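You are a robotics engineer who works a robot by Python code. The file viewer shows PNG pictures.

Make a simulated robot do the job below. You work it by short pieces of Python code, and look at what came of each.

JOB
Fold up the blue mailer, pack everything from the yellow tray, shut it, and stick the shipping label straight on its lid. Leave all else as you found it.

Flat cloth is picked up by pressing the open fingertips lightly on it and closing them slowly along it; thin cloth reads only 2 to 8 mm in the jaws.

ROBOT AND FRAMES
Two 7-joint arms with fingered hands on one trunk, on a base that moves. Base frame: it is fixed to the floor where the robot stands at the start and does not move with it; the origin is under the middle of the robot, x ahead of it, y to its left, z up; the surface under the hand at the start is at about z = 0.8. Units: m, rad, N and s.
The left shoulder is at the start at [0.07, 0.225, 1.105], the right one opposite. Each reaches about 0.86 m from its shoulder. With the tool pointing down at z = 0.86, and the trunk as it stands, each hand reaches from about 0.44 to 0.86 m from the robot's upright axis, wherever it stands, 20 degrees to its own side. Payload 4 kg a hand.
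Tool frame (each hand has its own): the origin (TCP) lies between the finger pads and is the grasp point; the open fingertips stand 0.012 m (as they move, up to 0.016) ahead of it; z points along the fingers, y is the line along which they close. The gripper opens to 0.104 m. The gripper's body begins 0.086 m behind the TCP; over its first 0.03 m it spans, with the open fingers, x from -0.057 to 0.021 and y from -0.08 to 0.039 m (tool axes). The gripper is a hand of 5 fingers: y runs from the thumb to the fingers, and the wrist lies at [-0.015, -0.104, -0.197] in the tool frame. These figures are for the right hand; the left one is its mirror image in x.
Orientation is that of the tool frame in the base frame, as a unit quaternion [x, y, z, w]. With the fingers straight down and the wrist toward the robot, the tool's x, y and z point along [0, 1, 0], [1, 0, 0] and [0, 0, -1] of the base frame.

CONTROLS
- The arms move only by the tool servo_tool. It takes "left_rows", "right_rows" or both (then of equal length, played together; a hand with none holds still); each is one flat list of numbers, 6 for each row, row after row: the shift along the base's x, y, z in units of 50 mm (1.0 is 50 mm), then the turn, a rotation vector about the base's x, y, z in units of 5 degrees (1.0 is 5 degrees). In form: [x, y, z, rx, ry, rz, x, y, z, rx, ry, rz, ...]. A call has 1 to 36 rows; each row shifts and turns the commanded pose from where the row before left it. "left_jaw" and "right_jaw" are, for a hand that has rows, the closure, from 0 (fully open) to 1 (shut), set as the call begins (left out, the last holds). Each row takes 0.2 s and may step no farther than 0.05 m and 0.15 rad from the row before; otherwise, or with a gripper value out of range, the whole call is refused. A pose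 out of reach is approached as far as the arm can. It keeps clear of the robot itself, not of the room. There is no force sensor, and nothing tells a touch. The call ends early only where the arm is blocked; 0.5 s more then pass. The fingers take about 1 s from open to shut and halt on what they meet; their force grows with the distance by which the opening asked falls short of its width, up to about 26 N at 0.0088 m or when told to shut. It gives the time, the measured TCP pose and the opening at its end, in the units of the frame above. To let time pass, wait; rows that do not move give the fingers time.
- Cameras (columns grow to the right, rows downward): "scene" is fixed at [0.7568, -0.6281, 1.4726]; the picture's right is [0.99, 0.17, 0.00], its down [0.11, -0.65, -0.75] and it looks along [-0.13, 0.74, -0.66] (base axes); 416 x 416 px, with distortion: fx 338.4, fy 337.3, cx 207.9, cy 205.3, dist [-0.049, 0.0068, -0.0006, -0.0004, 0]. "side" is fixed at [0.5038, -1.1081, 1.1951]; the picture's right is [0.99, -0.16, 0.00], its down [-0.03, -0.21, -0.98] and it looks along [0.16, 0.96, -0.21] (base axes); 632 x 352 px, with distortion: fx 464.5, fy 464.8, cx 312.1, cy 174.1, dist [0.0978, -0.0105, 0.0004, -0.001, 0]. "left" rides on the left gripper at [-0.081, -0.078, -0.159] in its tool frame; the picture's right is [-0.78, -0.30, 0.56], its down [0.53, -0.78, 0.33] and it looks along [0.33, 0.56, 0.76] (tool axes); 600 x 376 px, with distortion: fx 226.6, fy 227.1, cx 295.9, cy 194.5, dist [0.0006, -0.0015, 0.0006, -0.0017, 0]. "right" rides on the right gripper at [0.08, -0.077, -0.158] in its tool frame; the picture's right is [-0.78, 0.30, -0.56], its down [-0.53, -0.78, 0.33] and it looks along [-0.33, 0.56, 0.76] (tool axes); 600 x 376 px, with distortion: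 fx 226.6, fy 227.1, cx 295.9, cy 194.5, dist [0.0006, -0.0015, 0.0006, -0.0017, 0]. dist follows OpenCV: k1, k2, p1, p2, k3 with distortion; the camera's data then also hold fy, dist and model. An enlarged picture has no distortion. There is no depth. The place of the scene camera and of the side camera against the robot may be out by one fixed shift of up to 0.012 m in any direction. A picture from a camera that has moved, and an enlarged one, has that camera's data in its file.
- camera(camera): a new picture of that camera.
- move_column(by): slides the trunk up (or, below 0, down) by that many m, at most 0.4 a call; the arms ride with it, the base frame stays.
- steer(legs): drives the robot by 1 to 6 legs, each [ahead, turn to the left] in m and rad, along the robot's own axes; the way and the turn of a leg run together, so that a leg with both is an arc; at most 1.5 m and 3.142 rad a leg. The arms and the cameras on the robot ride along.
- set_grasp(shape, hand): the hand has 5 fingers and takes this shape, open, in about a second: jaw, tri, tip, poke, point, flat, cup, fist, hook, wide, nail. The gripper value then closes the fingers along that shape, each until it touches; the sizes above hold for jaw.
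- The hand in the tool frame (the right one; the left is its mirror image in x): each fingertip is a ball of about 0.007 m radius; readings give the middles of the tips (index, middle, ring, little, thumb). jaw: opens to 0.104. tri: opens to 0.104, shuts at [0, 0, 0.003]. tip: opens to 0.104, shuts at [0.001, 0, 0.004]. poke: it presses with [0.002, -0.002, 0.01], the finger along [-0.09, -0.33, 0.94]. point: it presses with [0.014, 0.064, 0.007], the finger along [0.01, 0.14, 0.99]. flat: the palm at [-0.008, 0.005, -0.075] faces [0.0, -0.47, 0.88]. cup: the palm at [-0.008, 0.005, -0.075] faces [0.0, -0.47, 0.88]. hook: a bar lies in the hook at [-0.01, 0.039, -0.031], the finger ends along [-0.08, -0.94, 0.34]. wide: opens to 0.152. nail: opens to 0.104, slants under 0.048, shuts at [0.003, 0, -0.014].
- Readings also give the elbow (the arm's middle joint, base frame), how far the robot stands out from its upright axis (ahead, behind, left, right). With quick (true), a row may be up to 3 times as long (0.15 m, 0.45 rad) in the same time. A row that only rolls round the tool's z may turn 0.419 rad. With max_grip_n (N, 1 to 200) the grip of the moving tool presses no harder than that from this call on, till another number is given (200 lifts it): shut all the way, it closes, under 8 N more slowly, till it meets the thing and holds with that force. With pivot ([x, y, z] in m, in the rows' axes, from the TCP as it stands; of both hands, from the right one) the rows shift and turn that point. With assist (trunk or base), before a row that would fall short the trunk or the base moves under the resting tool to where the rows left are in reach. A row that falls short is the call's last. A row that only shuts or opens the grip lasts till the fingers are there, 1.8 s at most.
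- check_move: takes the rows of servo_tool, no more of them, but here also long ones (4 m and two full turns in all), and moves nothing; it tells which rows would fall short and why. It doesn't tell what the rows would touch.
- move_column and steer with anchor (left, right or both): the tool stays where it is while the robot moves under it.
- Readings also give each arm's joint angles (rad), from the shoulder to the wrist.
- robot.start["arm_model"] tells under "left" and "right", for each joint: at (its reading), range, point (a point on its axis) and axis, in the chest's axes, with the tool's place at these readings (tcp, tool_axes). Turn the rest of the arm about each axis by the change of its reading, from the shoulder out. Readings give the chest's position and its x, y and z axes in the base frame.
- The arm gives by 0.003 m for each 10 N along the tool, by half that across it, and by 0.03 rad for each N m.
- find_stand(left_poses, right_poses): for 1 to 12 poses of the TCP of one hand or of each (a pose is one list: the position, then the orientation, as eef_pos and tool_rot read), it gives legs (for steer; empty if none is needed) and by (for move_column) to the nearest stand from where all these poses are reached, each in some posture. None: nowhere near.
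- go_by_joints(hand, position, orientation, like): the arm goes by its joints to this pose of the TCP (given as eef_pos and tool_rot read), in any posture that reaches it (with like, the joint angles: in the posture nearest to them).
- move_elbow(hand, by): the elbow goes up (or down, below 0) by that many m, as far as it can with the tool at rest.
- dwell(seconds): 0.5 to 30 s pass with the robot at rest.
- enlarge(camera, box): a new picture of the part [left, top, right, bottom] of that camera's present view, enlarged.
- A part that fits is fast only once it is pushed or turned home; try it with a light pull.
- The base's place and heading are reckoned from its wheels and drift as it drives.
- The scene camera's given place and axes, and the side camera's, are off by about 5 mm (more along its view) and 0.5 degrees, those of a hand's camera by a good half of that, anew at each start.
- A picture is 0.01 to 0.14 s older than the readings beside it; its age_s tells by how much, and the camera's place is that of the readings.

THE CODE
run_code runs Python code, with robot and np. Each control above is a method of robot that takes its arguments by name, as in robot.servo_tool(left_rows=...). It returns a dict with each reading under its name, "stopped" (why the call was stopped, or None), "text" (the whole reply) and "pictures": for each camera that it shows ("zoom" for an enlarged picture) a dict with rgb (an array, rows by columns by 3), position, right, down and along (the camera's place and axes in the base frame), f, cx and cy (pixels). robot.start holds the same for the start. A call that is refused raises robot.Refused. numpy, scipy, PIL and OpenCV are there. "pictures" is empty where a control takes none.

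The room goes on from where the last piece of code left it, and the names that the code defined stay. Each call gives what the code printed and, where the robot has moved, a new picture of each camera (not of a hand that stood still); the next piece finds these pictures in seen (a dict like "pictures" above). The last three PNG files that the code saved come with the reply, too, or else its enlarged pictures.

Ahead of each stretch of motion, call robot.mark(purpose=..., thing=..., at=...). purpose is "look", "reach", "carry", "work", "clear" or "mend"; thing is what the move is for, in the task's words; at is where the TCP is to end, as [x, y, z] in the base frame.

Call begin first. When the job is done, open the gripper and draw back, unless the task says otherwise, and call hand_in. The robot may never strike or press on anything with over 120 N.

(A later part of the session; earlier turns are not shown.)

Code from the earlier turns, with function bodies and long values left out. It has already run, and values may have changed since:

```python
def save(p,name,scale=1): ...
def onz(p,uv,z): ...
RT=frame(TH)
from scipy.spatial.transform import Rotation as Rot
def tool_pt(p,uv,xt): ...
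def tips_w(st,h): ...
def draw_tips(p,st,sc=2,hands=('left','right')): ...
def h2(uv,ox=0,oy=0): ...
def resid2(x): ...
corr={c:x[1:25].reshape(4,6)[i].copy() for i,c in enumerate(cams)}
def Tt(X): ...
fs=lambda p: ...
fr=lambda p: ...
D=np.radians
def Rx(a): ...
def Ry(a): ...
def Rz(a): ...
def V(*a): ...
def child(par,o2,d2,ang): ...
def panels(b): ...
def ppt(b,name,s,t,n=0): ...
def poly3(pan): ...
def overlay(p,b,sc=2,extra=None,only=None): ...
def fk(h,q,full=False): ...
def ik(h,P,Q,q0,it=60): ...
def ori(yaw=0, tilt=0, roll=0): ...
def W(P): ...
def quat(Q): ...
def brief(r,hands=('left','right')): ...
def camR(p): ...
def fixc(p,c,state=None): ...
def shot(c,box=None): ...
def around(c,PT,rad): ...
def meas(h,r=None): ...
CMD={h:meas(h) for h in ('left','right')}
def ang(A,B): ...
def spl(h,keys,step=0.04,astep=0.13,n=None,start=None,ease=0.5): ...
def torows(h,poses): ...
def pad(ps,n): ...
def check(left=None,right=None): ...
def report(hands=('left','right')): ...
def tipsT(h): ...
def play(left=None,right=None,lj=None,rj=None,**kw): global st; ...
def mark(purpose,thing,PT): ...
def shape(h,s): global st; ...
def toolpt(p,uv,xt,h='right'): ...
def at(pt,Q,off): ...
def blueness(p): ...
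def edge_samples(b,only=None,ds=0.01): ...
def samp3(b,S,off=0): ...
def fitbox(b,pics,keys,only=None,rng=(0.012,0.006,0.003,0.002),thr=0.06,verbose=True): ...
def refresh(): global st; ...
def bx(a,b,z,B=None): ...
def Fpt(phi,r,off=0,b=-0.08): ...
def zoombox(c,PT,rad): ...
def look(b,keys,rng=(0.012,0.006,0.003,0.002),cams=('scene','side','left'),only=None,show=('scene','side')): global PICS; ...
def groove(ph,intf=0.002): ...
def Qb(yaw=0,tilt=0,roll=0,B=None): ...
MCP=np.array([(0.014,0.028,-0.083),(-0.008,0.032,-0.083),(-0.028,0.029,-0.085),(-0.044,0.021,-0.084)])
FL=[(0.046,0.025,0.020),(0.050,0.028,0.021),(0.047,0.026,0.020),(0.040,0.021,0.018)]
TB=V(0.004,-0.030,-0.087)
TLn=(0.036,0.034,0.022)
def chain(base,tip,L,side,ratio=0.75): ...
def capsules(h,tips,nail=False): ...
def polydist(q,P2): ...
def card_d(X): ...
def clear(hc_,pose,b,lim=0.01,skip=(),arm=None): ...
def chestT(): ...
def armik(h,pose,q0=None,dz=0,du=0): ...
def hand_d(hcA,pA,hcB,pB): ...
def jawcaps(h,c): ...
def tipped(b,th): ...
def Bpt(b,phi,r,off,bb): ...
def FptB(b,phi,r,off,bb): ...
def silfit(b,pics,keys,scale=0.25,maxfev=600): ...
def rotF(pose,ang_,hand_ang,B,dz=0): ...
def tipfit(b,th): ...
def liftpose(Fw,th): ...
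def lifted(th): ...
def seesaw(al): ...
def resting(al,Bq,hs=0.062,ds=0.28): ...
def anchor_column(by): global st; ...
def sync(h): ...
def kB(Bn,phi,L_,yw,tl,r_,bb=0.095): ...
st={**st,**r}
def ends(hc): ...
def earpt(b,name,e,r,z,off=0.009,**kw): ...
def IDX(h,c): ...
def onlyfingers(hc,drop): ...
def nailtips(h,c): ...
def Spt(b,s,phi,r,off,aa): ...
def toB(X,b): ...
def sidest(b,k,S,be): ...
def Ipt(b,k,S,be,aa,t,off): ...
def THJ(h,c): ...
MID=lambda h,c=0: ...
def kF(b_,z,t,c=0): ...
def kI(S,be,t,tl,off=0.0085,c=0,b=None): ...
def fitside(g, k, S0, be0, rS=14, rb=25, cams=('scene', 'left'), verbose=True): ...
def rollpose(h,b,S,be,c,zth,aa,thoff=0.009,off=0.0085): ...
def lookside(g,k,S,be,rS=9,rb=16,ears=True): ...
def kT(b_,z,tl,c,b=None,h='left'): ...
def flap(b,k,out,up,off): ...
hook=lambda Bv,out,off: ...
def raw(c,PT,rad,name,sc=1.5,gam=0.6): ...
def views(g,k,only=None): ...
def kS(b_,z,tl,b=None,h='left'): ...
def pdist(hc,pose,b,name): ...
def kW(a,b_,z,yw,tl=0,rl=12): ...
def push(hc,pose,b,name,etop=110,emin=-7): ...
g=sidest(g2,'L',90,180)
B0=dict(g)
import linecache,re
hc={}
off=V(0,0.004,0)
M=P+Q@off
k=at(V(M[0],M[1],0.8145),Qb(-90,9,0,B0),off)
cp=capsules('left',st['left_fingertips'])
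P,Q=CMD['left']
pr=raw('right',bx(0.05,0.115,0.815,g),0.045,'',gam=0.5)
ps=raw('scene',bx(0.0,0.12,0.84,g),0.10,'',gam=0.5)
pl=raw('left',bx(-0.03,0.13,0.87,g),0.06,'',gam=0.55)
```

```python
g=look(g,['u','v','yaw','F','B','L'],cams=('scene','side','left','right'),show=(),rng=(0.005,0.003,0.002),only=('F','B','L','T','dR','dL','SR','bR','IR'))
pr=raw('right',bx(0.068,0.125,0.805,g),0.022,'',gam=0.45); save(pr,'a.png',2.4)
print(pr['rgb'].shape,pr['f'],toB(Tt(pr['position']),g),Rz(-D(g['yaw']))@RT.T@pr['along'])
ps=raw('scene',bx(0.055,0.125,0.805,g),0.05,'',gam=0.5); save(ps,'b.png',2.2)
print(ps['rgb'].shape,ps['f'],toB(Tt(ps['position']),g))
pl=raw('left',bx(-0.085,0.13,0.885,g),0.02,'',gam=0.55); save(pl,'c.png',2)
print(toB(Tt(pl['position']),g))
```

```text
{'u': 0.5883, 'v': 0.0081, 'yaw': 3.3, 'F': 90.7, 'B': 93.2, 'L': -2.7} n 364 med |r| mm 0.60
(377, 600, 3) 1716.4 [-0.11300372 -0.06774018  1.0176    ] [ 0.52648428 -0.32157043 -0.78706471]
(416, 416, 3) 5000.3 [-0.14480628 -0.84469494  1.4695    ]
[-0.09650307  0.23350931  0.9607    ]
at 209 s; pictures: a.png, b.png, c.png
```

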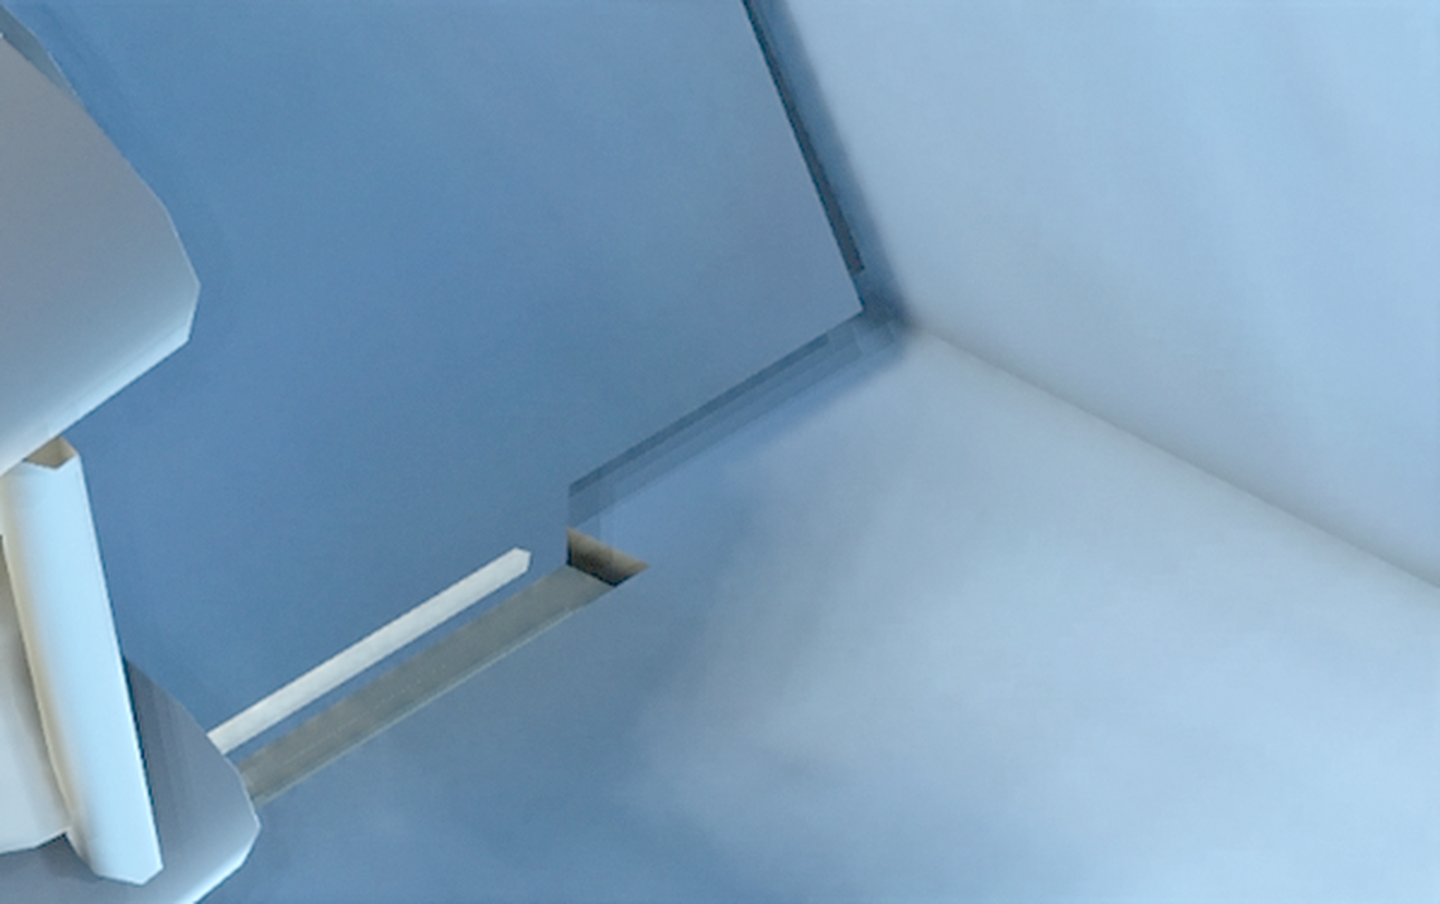

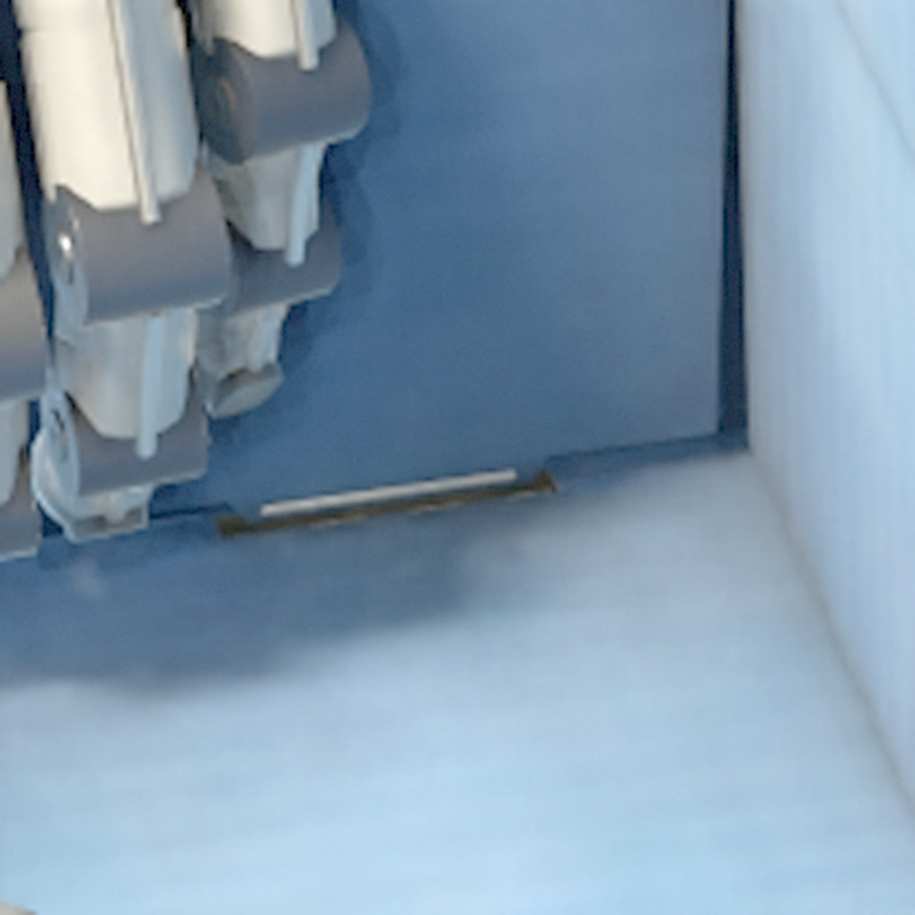

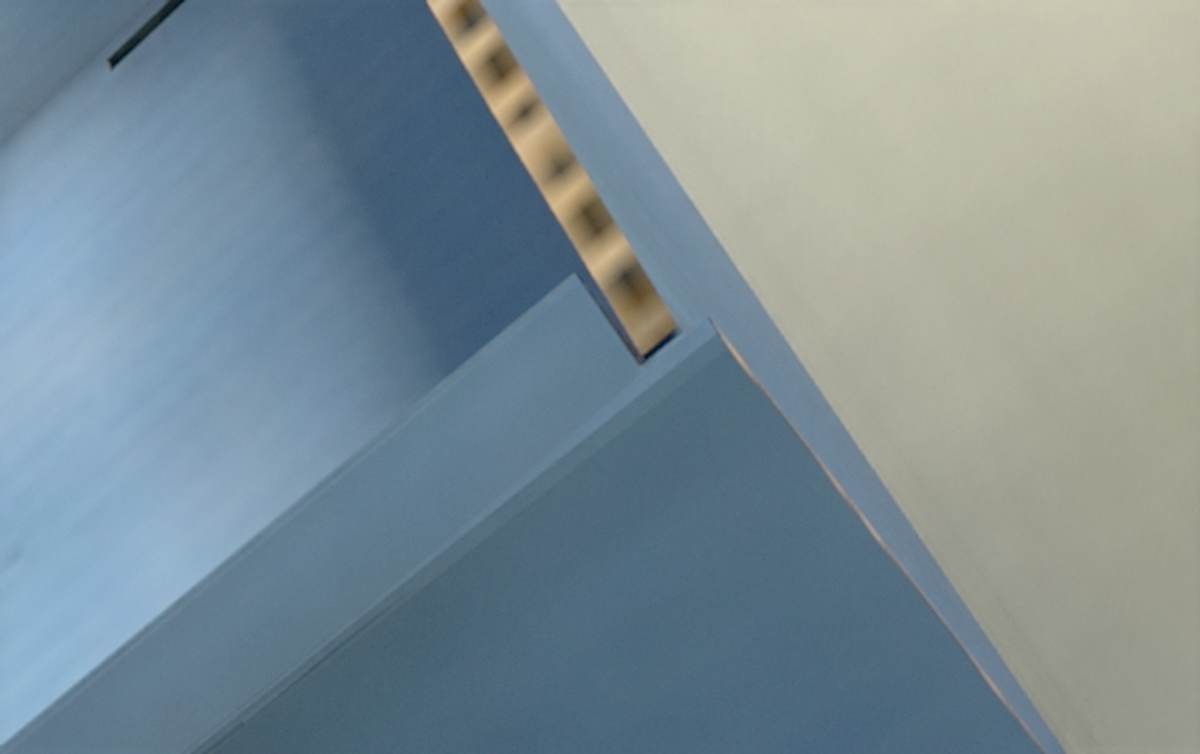

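```python
def pb(p,xy,sc,z=0.803):
    uv=((np.array(xy,float)+0.5)/sc-0.5); X=onz(p,uv,z); return np.round(toB(Tt(X),g)*1000,1)
for nm,xy in (('slot near corner',(650,568)),('slot near edge',(262,803)),('slot end top at tab',(567,530)),('tab low corner',(567,563)),('tab low edge',(240,765)),('tab root',(568,485)),('wall corner',(862,310)),('endface bottom',(617,586)),('bar end',(528,560)),('bar',(215,742)),('back crease',(1400,565)),('back crease2',(930,330))):
    print('R',nm,pb(pr,xy,2.4))
for nm,xy in (('slot near r',(557,489)),('slot near l',(222,537)),('slot near mid',(400,510)),('tab low mid',(400,498)),('tab low r',(530,481)),('tab low l',(248,523)),('tab root r',(548,457)),('tab root l',(228,506)),('wall corner',(718,431)),('bar r',(515,474)),('bar l',(263,511))):
    print('S',nm,pb(ps,xy,2.2))
```

```text
R slot near corner [ 64.  122.5 803. ]
R slot near edge [ 41.6 122.6 803. ]
R slot end top at tab [ 63.9 125.7 803. ]
R tab low corner [ 62.  124.5 803. ]
R tab low edge [ 43.  124.4 803. ]
R tab root [ 66.5 127.3 803. ]
R wall corner [ 85.4 127.4 803. ]
R endface bottom [ 62.1 122.6 803. ]
R bar end [ 61.2 125.5 803. ]
R bar [ 43.5 125.7 803. ]
R back crease [ 86.3 104.7 803. ]
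R back crease2 [ 86.3 125.1 803. ]
S slot near r [ 63.1 123.8 803. ]
S slot near l [ 26.4 123.6 803. ]
S slot near mid [ 45.9 124.  803. ]
S tab low mid [ 46.4 126.1 803. ]
S tab low r [ 60.6 125.9 803. ]
S tab low l [ 29.6 125.5 803. ]
S tab root r [ 63.5 130.  803. ]
S tab root l [ 28.1 129.1 803. ]
S wall corner [ 82.5 130.4 803. ]
S bar r [ 59.4 127.6 803. ]
S bar l [ 31.6 127.3 803. ]
at 209 s; pictures: none, as the robot has not moved
```

```python
p1=raw('right',bx(-0.045,-0.1267,0.803,g),0.022,'',gam=0.45); save(p1,'a.png',2)
p2=raw('right',bx(0.045,-0.1267,0.803,g),0.024,'',gam=0.45); save(p2,'b.png',2)
p3=raw('right',bx(0.055,-0.22,0.803,g),0.06,'',gam=0.5)
p3=raw('scene',bx(0.0,-0.3,0.803,g),0.09,'',gam=0.5); save(p3,'c.png',2.2)
```

```text
at 209 s; pictures: a.png, b.png, c.png
```

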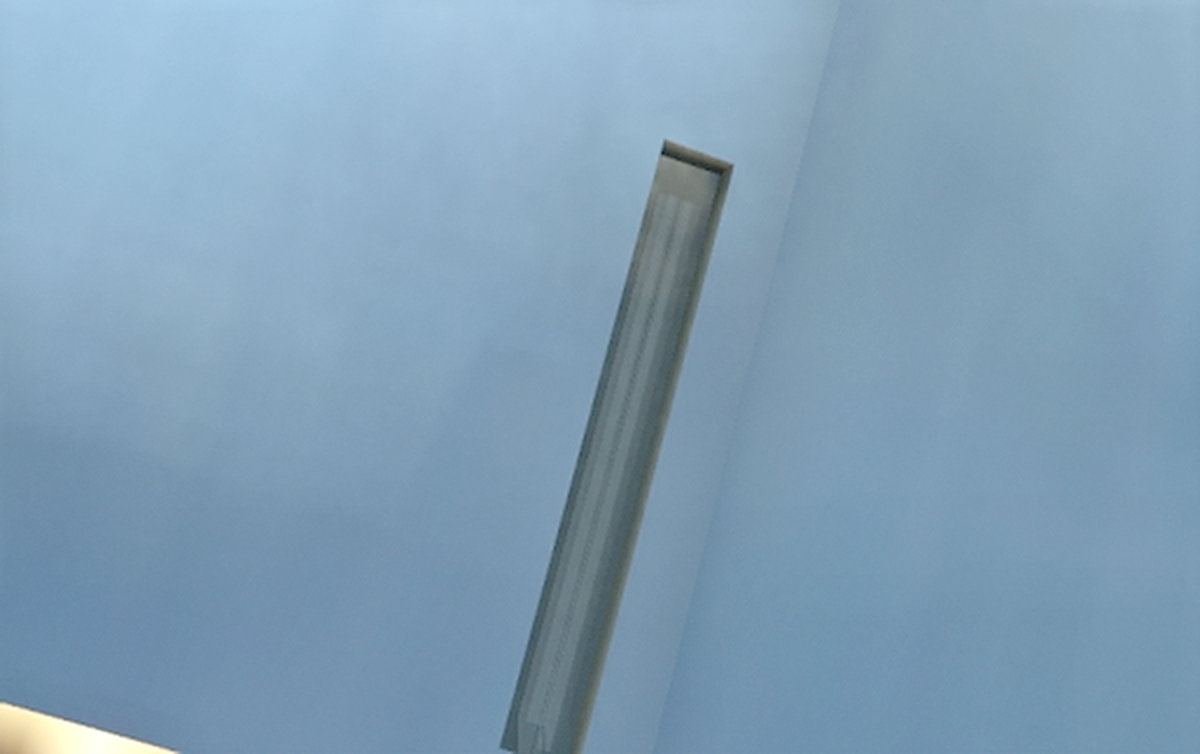

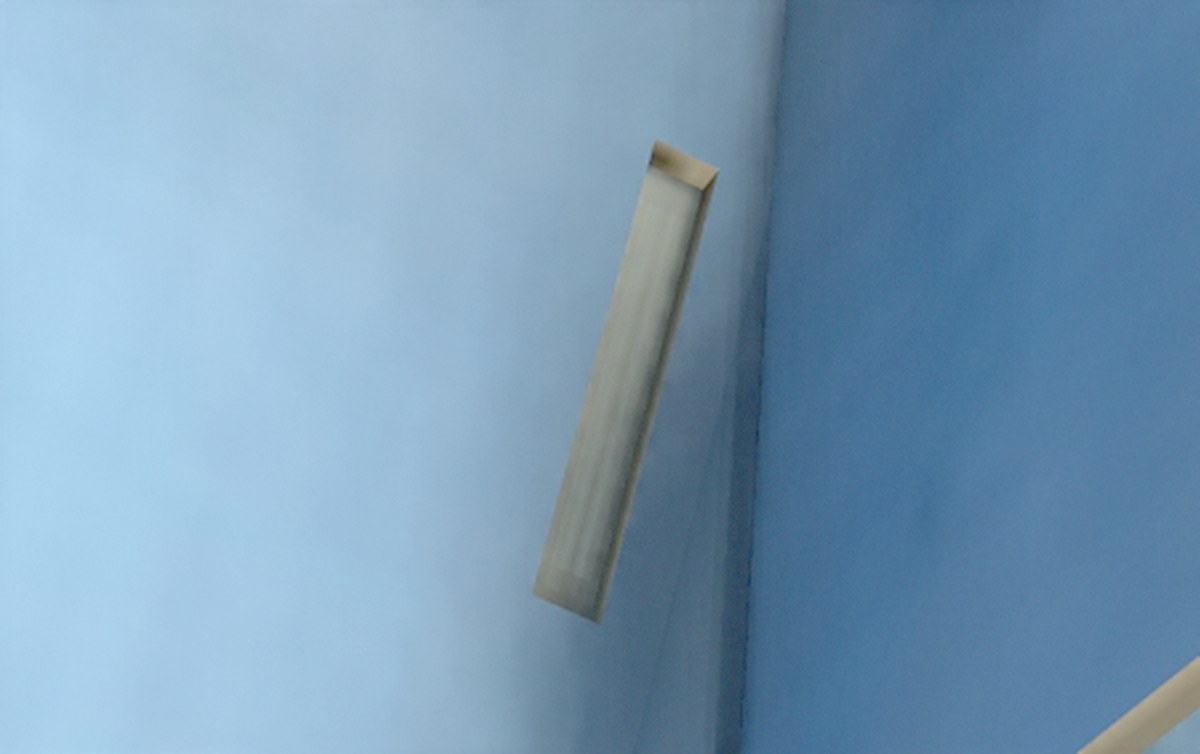

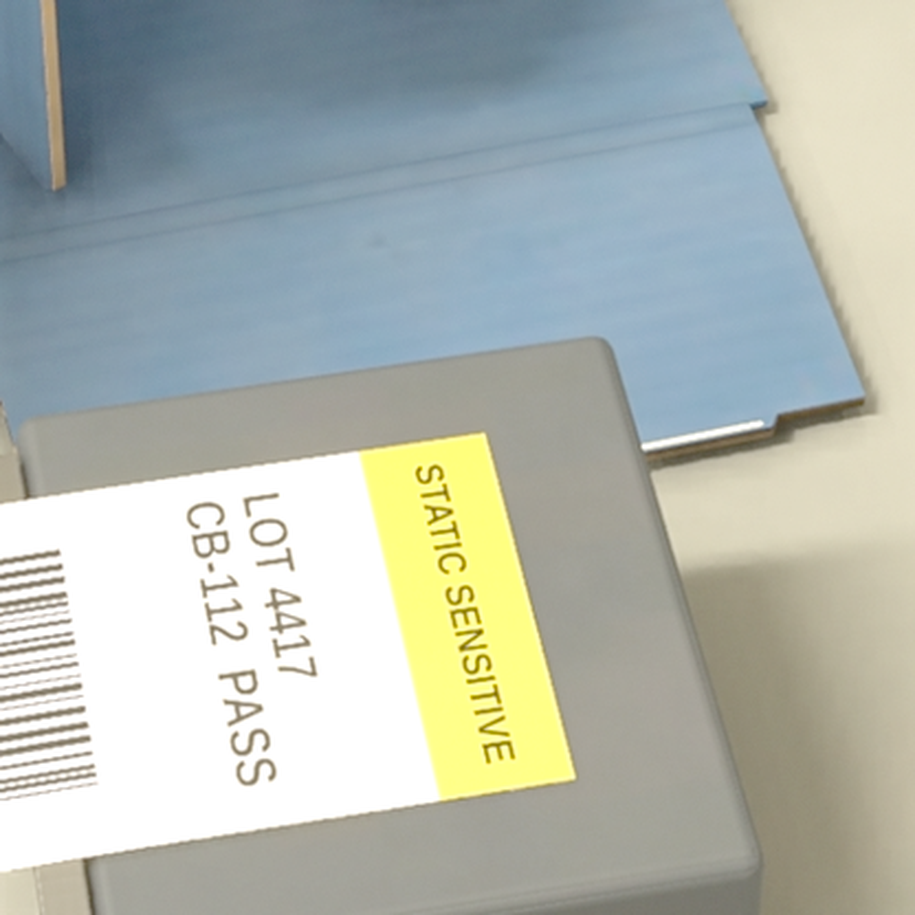

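```python
for nm,xy in (('in',(665,139)),('out',(734,166)),('in2',(502,745)),('crease',(838,0)),('crease2',(655,750))): print('F',nm,pb(p1,xy,2))
for nm,xy in (('in',(656,140)),('out',(719,170)),('in2',(534,595)),('out2',(602,623)),('bottom corner',(703,191))): print('B',nm,pb(p2,xy,2))
print(pb(p2,(703,191),2,0.800))
```

```text
F in [ -29.6 -126.1  803. ]
F out [ -29.7 -130.7  803. ]
F in2 [ -66.5 -126.2  803. ]
F crease [ -17.  -134.7  803. ]
F crease2 [ -64.3 -134.9  803. ]
B in [  65.  -125.9  803. ]
B out [  64.9 -130.6  803. ]
B in2 [  28.1 -126.1  803. ]
B out2 [  28.2 -130.7  803. ]
B bottom corner [  62.7 -129.9  803. ]
[  65.2 -130.9  800. ]
at 209 s; pictures: none, as the robot has not moved
```

```python
P,Q=CMD['left']
play(left=spl('left',[(P-V(0,0,0.003),Q)],n=4),lj=1.0,max_grip_n=4)
report(('left',)); print(np.round([toB(x,g) for x in tipsT('left')],4))
print(st['text'][:60], repr(st['taken']), len(st['text'].split('\n')))
pr=raw('right',bx(0.068,0.125,0.805,g),0.022,'',gam=0.45); save(pr,'a.png',2.4)
ps=raw('scene',bx(0.0,0.12,0.84,g),0.10,'',gam=0.5); save(ps,'b.png',2)
pl=raw('left',bx(-0.03,0.13,0.87,g),0.06,'',gam=0.55); save(pl,'c.png',1.5)
```

```text
t 209.6 stopped None chest z 1.1609
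  left T [0.5645 0.1359 0.8132] err mm [ 0.1 -3.5  9.3] rot deg [ 0.4 -0.9 -0.5] gap 0.0125 q [0.482, 0.588, -0.485, 1.7, 1.408, -1.4, -0.998] elb [0.3  0.4  0.92]
    tips tool [[-0.0054, 0.0122, 0.0035], [0.0105, 0.0143, 0.0049], [0.0283, 0.0127, -0.0005], [0.0423, 0.0142, -0.0118], [-0.0008, -0.0104, 0.0025]]
[[-0.0219  0.1164  0.8115]
 [-0.006   0.114   0.8107]
 [ 0.0117  0.1162  0.816 ]
 [ 0.0255  0.1163  0.8276]
 [-0.0171  0.1389  0.8092]]
time_s: 209.6
left_eef_pos: [0.4783, 0.3292, 0.8132]
left_to '' 21
at 210 s; pictures: scene, side, a.png, b.png, c.png
```

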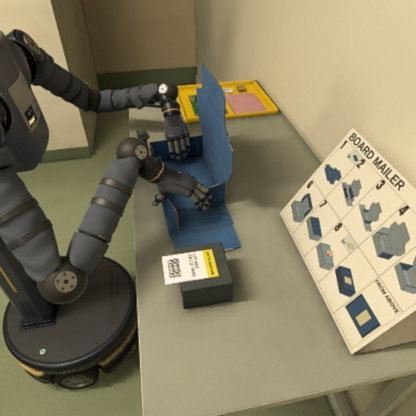

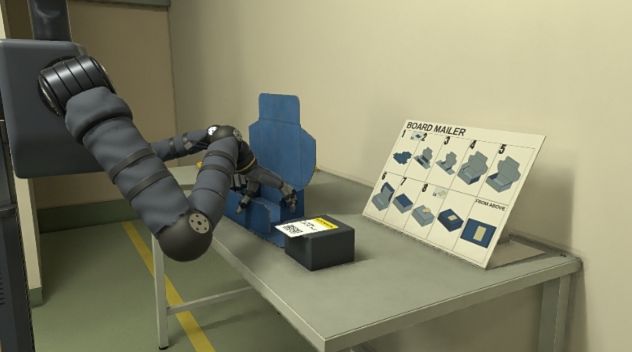

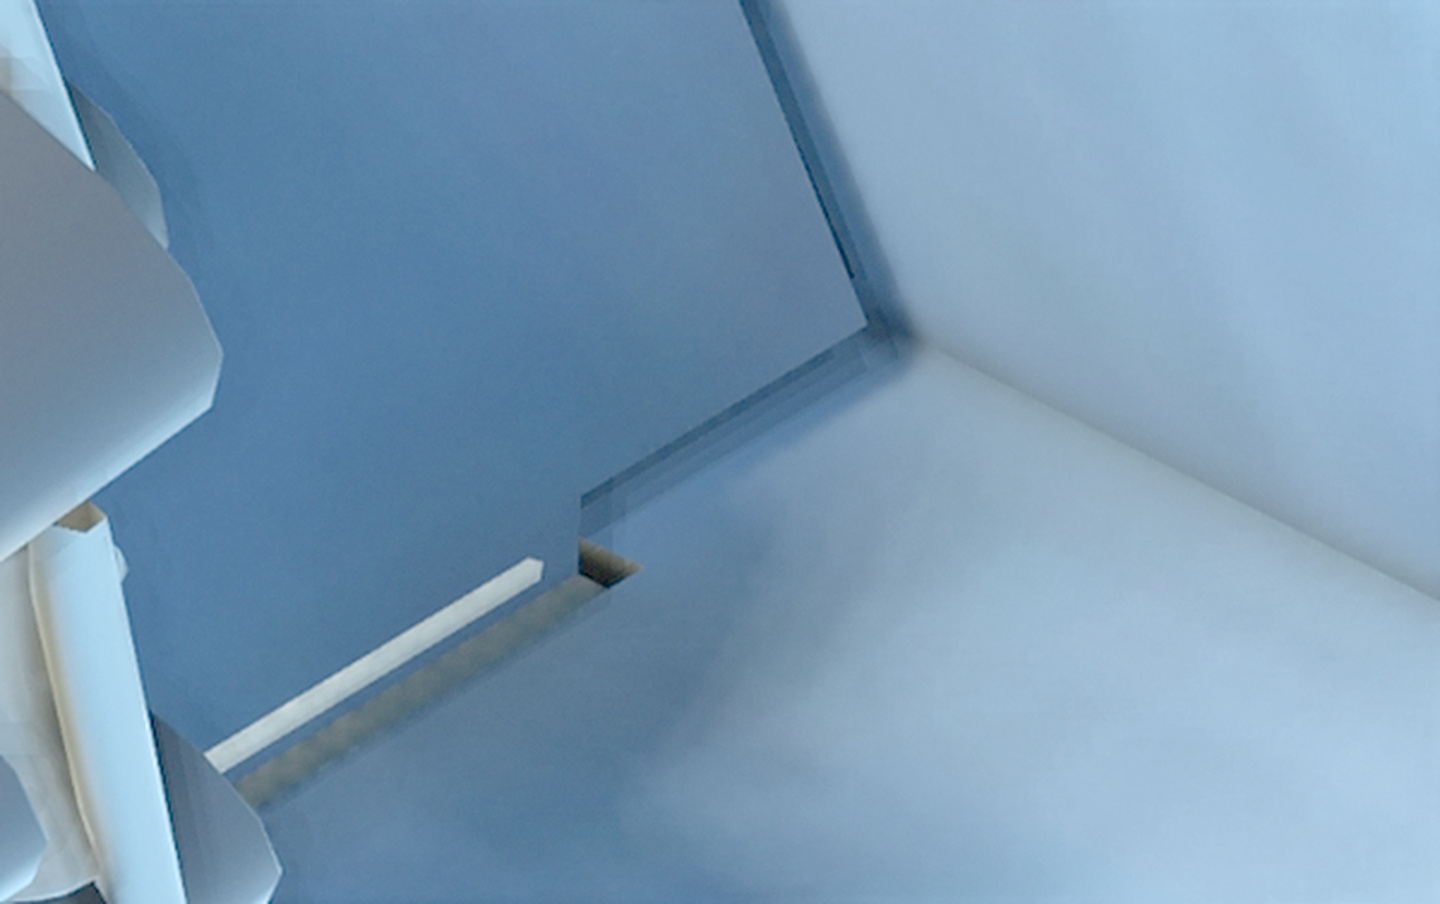

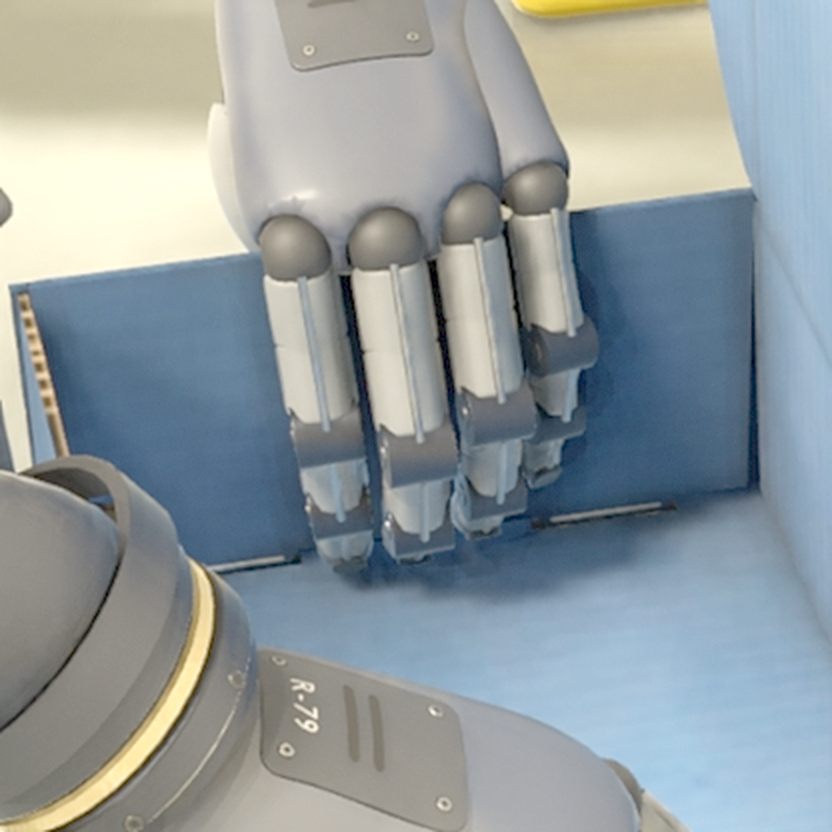

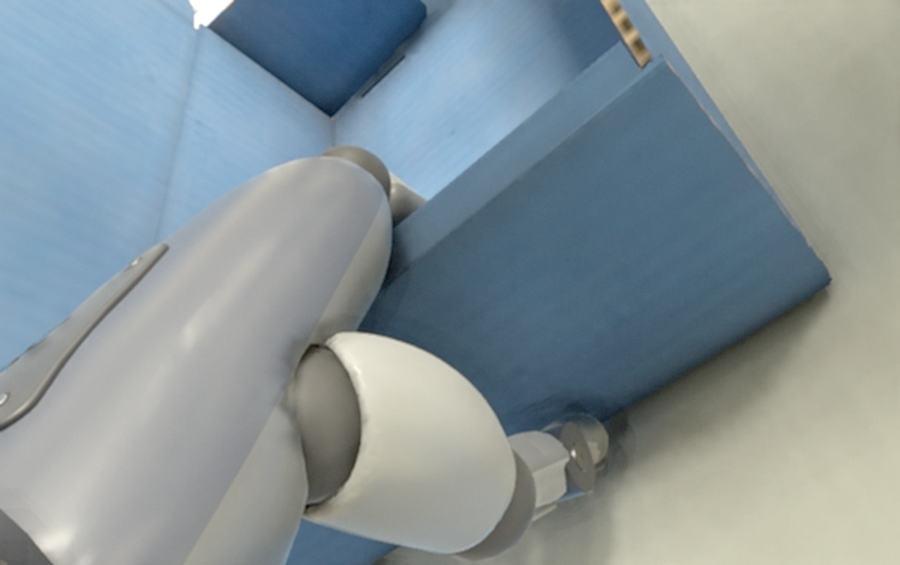

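```python
pl=raw('left',bx(-0.025,0.13,0.888,g),0.022,'',gam=0.5); save(pl,'a.png',2.2)
pr=raw('right',bx(0.0,0.117,0.808,g),0.03,'',gam=0.5); save(pr,'b.png',2)
ps=raw('scene',bx(0.075,0.125,0.885,g),0.04,'',gam=0.5); save(ps,'c.png',2.2)
print(MCP,FL,TB,TLn)
for nm,xy in (('slot near corner',(643,568)),): pass
```

```text
[[ 0.014  0.028 -0.083]
 [-0.008  0.032 -0.083]
 [-0.028  0.029 -0.085]
 [-0.044  0.021 -0.084]] [(0.046, 0.025, 0.02), (0.05, 0.028, 0.021), (0.047, 0.026, 0.02), (0.04, 0.021, 0.018)] [ 0.004 -0.03  -0.087] (0.036, 0.034, 0.022)
at 210 s; pictures: a.png, b.png, c.png
```

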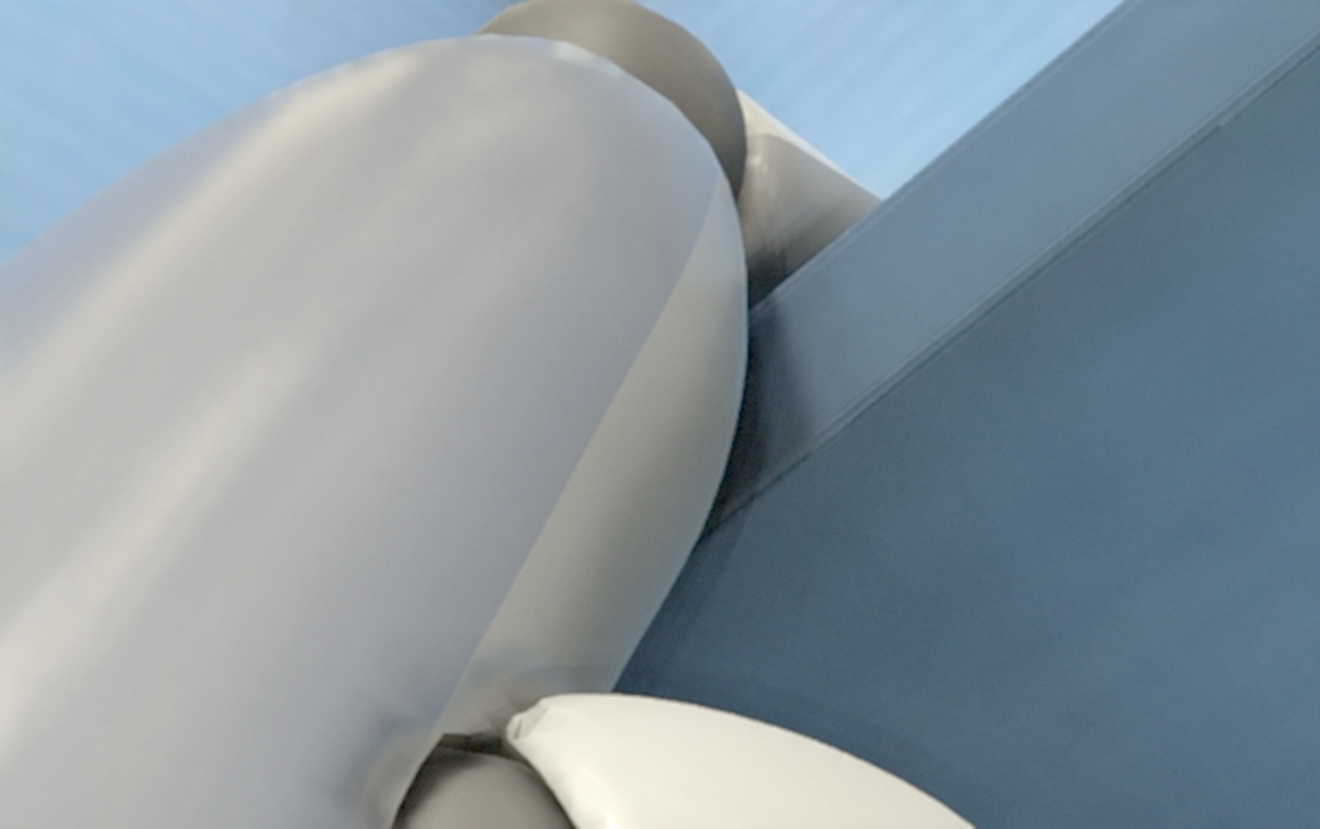

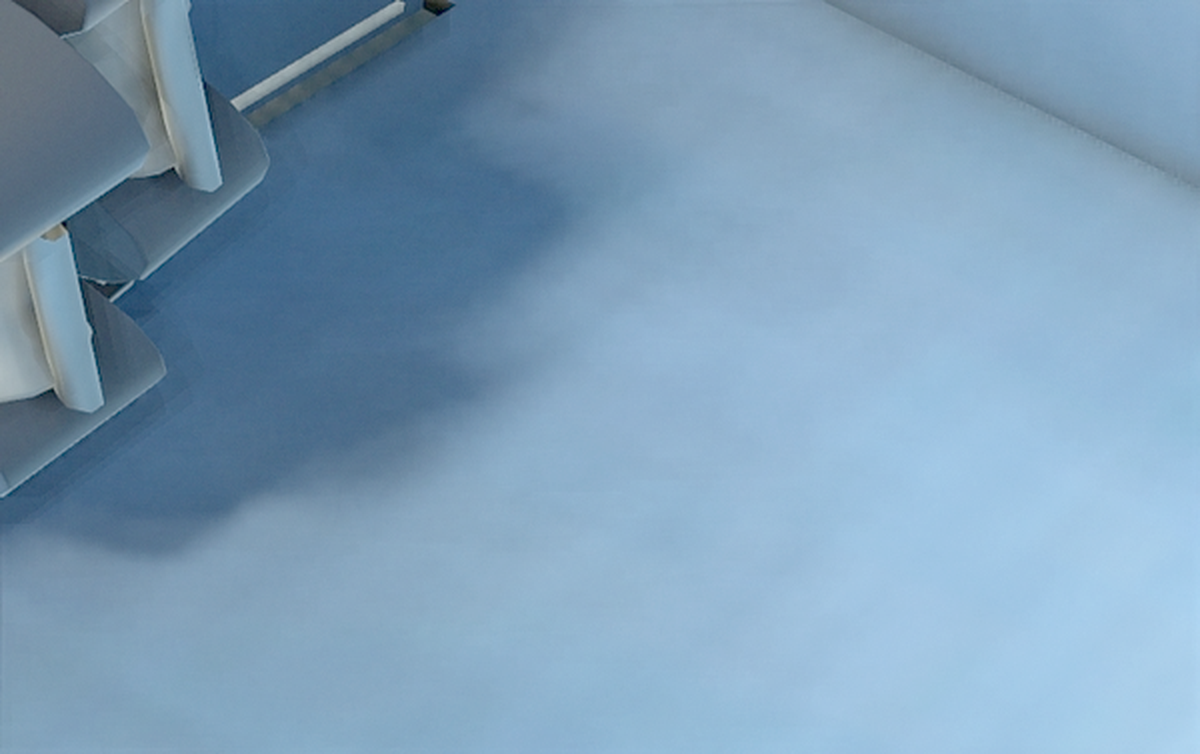

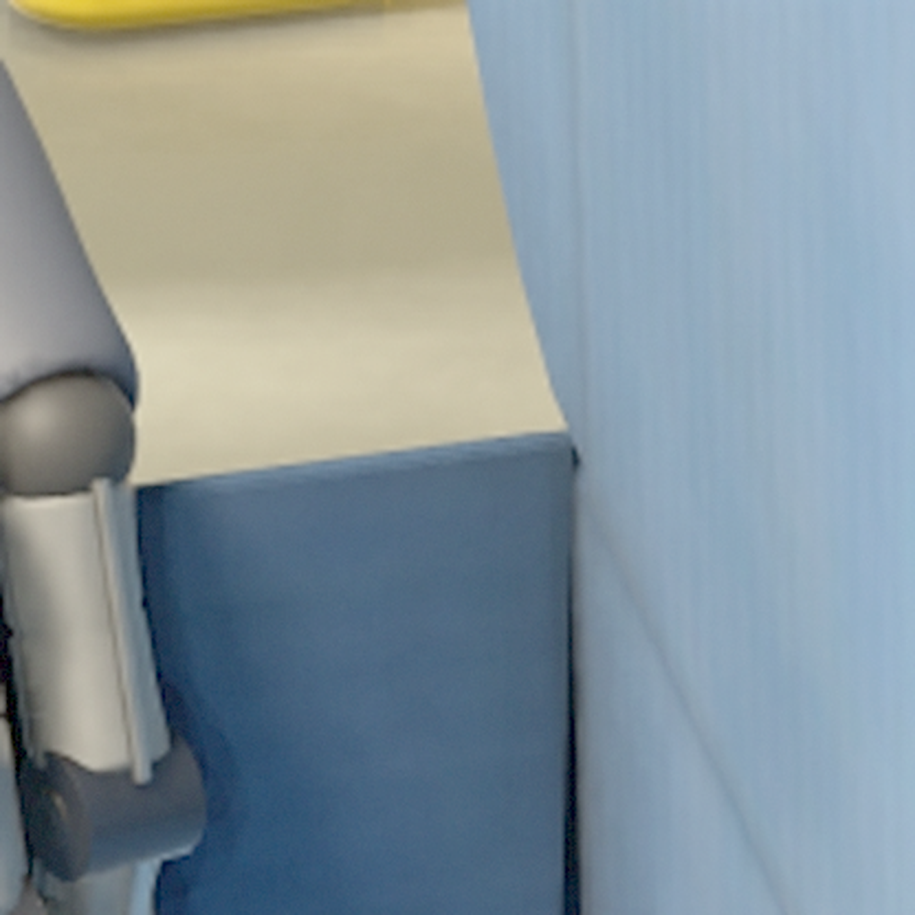

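```python
gt=dict(g); gt['SL']=90; gt['bL']=68; gt['IL']=112
cp=capsules('left',st['left_fingertips'])
P,Q=meas('left'); off=V(0,0.002,0.002); M=P+Q@off; print(toB(M,g))
print('now',clear(cp,(P,Q),gt,0.006,skip=('SL','IL','eFL','eBL')))
for ro in (20,28):
  for tl in (6,9):
    for z in (0.822,0.818):
        k=at(V(M[0],M[1],z),Qb(-90,tl,ro,g),off)
        q,e,arm=armik('left',k)
        print(ro,tl,z,clear(cp,k,gt,0.006,skip=('SL','IL','eFL','eBL'),arm=arm),np.round(q,2),round(e,4), hand_d(cp,k,capsules('right',st['right_fingertips']),CMD['right']))
```

```text
[-0.01645304  0.12669751  0.8115227 ]
now ['floor/th2 0', 'floor/mid2 1', 'bL/palm -1', 'bL/lit0 1', 'table/th2 2', 'table/mid2 4']
20 6 0.822 ['bL/palm 2'] [ 0.41  0.76 -0.59  1.96  1.25 -1.08 -0.99] 0.0 mid0/cam 192
20 6 0.818 ['floor/idx2 6', 'bL/palm -1'] [ 0.4   0.75 -0.59  1.95  1.24 -1.08 -1.  ] 0.0 mid0/cam 194
20 9 0.822 ['bL/palm 1', 'bL/idx0 5'] [ 0.38  0.75 -0.54  1.94  1.31 -1.07 -1.07] 0.0 mid0/cam 195
20 9 0.818 ['floor/th2 6', 'bL/palm -2', 'bL/idx0 4'] [ 0.37  0.74 -0.54  1.93  1.31 -1.06 -1.08] 0.0 mid0/cam 197
28 6 0.822 ['bL/palm -3'] [ 0.31  0.75 -0.53  2.03  1.14 -1.   -1.05] 0.0 mid0/cam 191
28 6 0.818 ['floor/idx2 5', 'bL/palm -7'] [ 0.3   0.75 -0.53  2.02  1.13 -0.99 -1.06] 0.0 mid0/cam 193
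28 9 0.822 ['bL/palm -4', 'bL/idx0 4'] [ 0.28  0.75 -0.49  2.01  1.22 -0.98 -1.13] 0.0 mid0/cam 194
28 9 0.818 ['floor/idx2 6', 'floor/th2 6', 'bL/palm -8', 'bL/idx0 3'] [ 0.27  0.75 -0.49  2.    1.21 -0.98 -1.14] 0.0 mid0/cam 196
at 210 s; pictures: none, as the robot has not moved
```

```python
kk=lambda z,ro,tl=7: at(bx(-0.015,0.129,z,g),Qb(-90,tl,ro,g),off)
ks=[kk(0.8195,6,8),kk(0.8245,19),kk(0.8245,28),kk(0.814,28)]
mark('work','left inner wall: press its top down',ks[-1][0])
ps_=spl('left',ks,step=0.006,astep=0.12); print(len(ps_))
play(left=ps_,lj=1.0,max_grip_n=7)
report(); print(np.round([toB(x,g) for x in tipsT('left')],4))
print(st['text'][:60], repr(st['taken']), len(st['text'].split('\n')))
pr=raw('right',bx(0.068,0.125,0.805,g),0.022,'',gam=0.45); save(pr,'a.png',2.4)
ps=raw('scene',bx(0.0,0.12,0.84,g),0.10,'',gam=0.5); save(ps,'b.png',2)
pl=raw('left',bx(-0.05,0.13,0.88,g),0.04,'',gam=0.55); save(pl,'c.png',1.5)
```

```text
9
t 211.9 stopped None chest z 1.1619
  left T [0.5663 0.1363 0.8254] err mm [ 1.2 -1.9  9.9] rot deg [-0.6  1.2  0.2] gap 0.012 q [0.258, 0.67, -0.421, 2.011, 1.15, -1.093, -1.114] elb [0.24 0.42 0.91]
    tips tool [[-0.0054, 0.0122, 0.0035], [0.0117, 0.013, 0.0035], [0.0273, 0.0116, 0.0005], [0.0419, 0.0127, -0.0124], [-0.0013, -0.0087, 0.0019]]
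  right T [ 0.5566 -0.1398  0.845 ] err mm [ 0.4  1.4 -1. ] rot deg [ 0.  -0.5 -0.5] gap 0.1328 q [0.408, 0.578, -0.663, 2.211, 0.29, -1.614, 0.969] elb [ 0.28 -0.39  0.91]
    tips tool [[0.0059, 0.0733, -0.0063], [-0.0112, 0.0737, -0.0045], [-0.0278, 0.0745, -0.0093], [-0.0436, 0.0706, -0.0308], [0.0001, -0.0738, -0.0072]]
[[-0.0186  0.1167  0.8213]
 [-0.0033  0.116   0.8291]
 [ 0.0093  0.1179  0.8386]
 [ 0.0165  0.1186  0.8567]
 [-0.0145  0.1376  0.8221]]
time_s: 211.9
left_eef_pos: [0.4798, 0.3302, 0.8254]
left_to '' 21
at 212 s; pictures: scene, right, left, side, a.png, b.png, c.png
```

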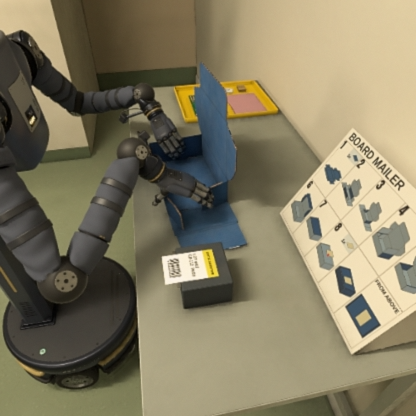

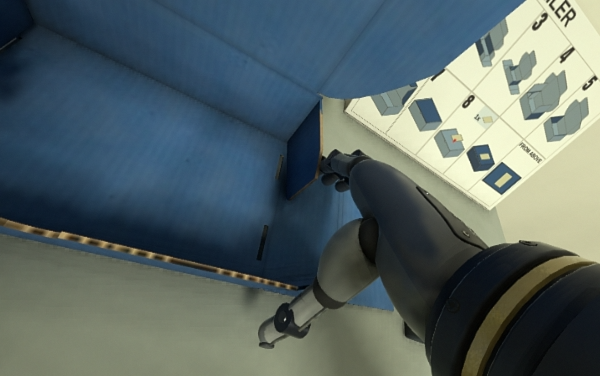

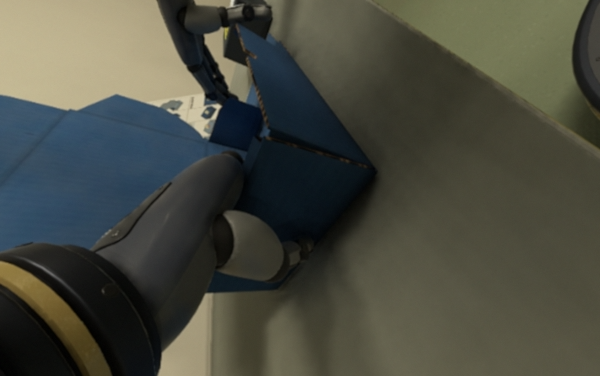

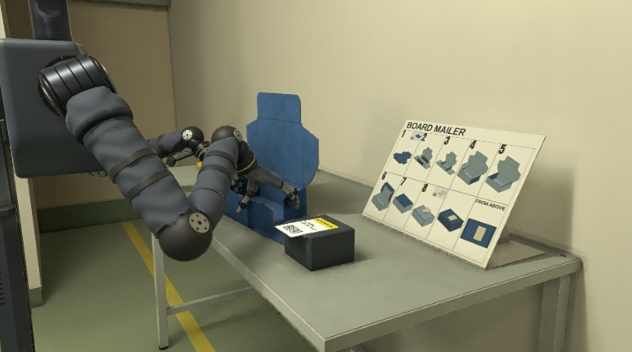

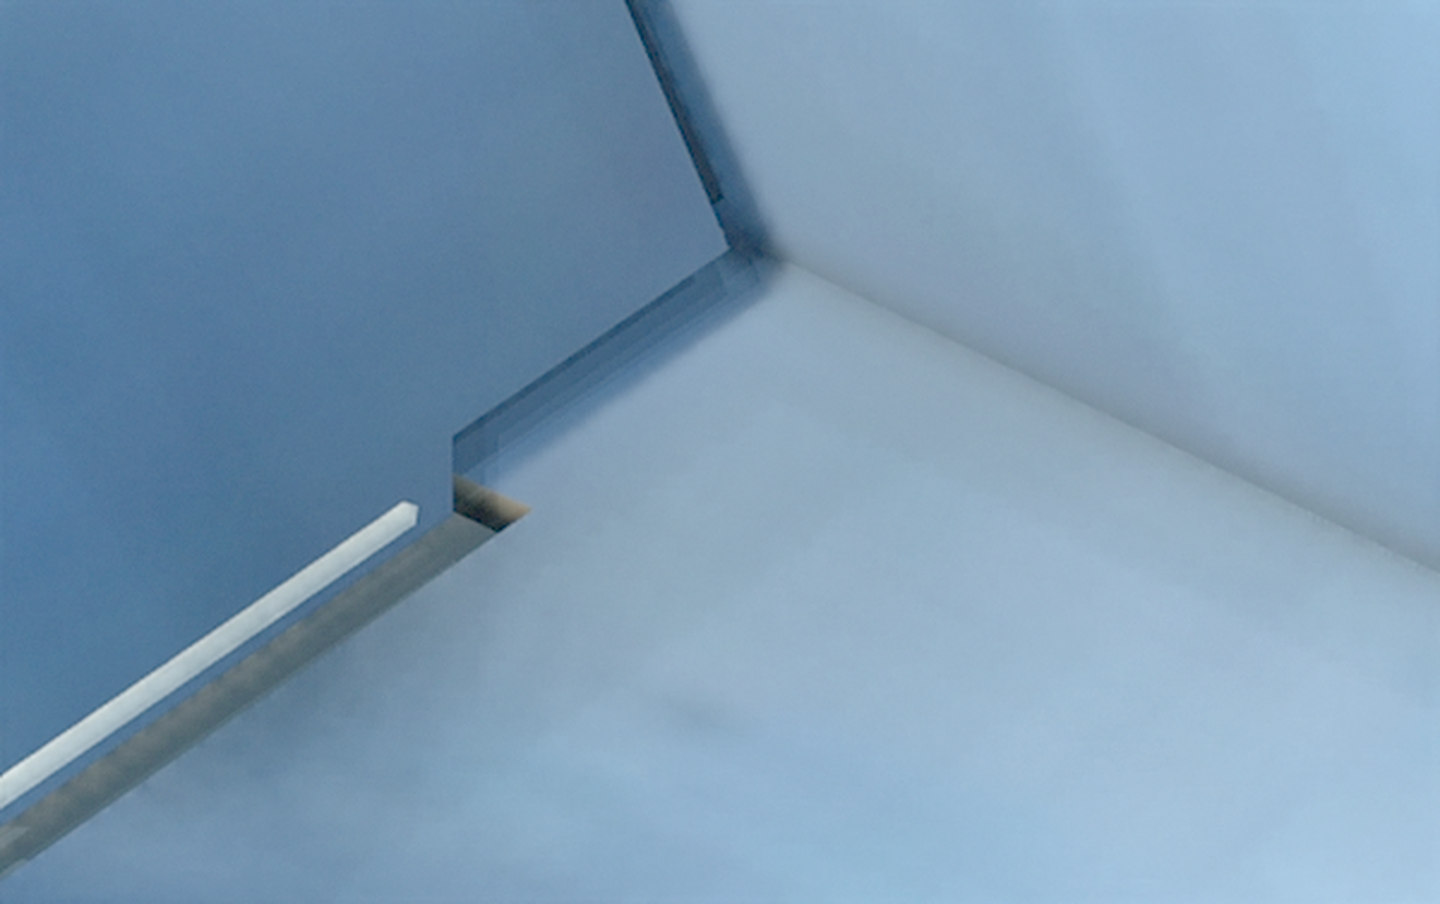

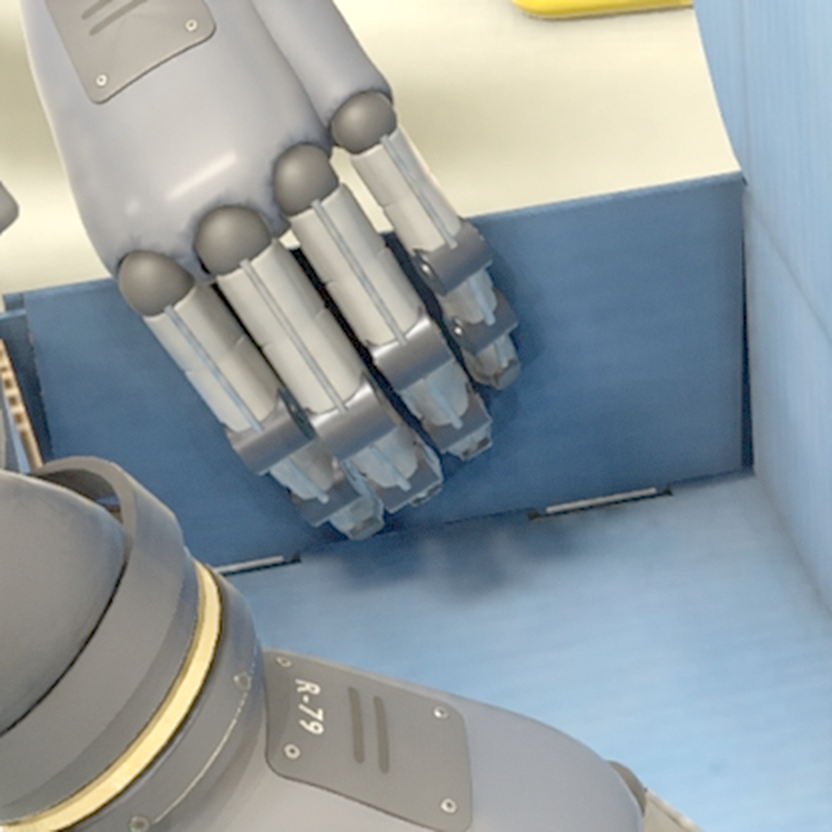

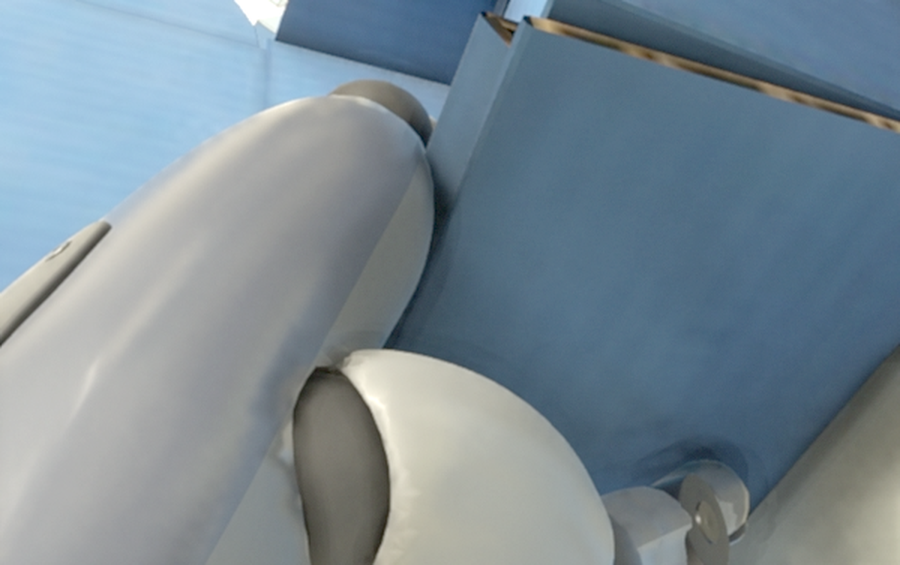

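```python
g1=dict(g); g1['yaw']=6; g1['F']=85; g1['u']=0.593
g1=look(g1,['u','v','yaw','F','B','L'],cams=('scene','side','left','right'),show=(),rng=(0.012,0.006,0.003,0.002),only=('F','B','L','T','dR','dL','SR','bR','IR','SL'))
g=g1
pl=raw('left',bx(-0.088,0.13,0.88,g),0.014,'',gam=0.5); save(pl,'a.png',2.2)
save(overlay(raw('scene',bx(0,0,0.86,g),0.22,''),g,2.2),'b.png')
save(overlay(raw('left',bx(-0.06,0.1,0.85,g),0.08,''),g,2),'c.png')
```

```text
{'u': 0.5927, 'v': 0.0104, 'yaw': 5.8, 'F': 84.3, 'B': 93.3, 'L': -2.0} n 421 med |r| mm 0.59
at 212 s; pictures: a.png, b.png, c.png
```

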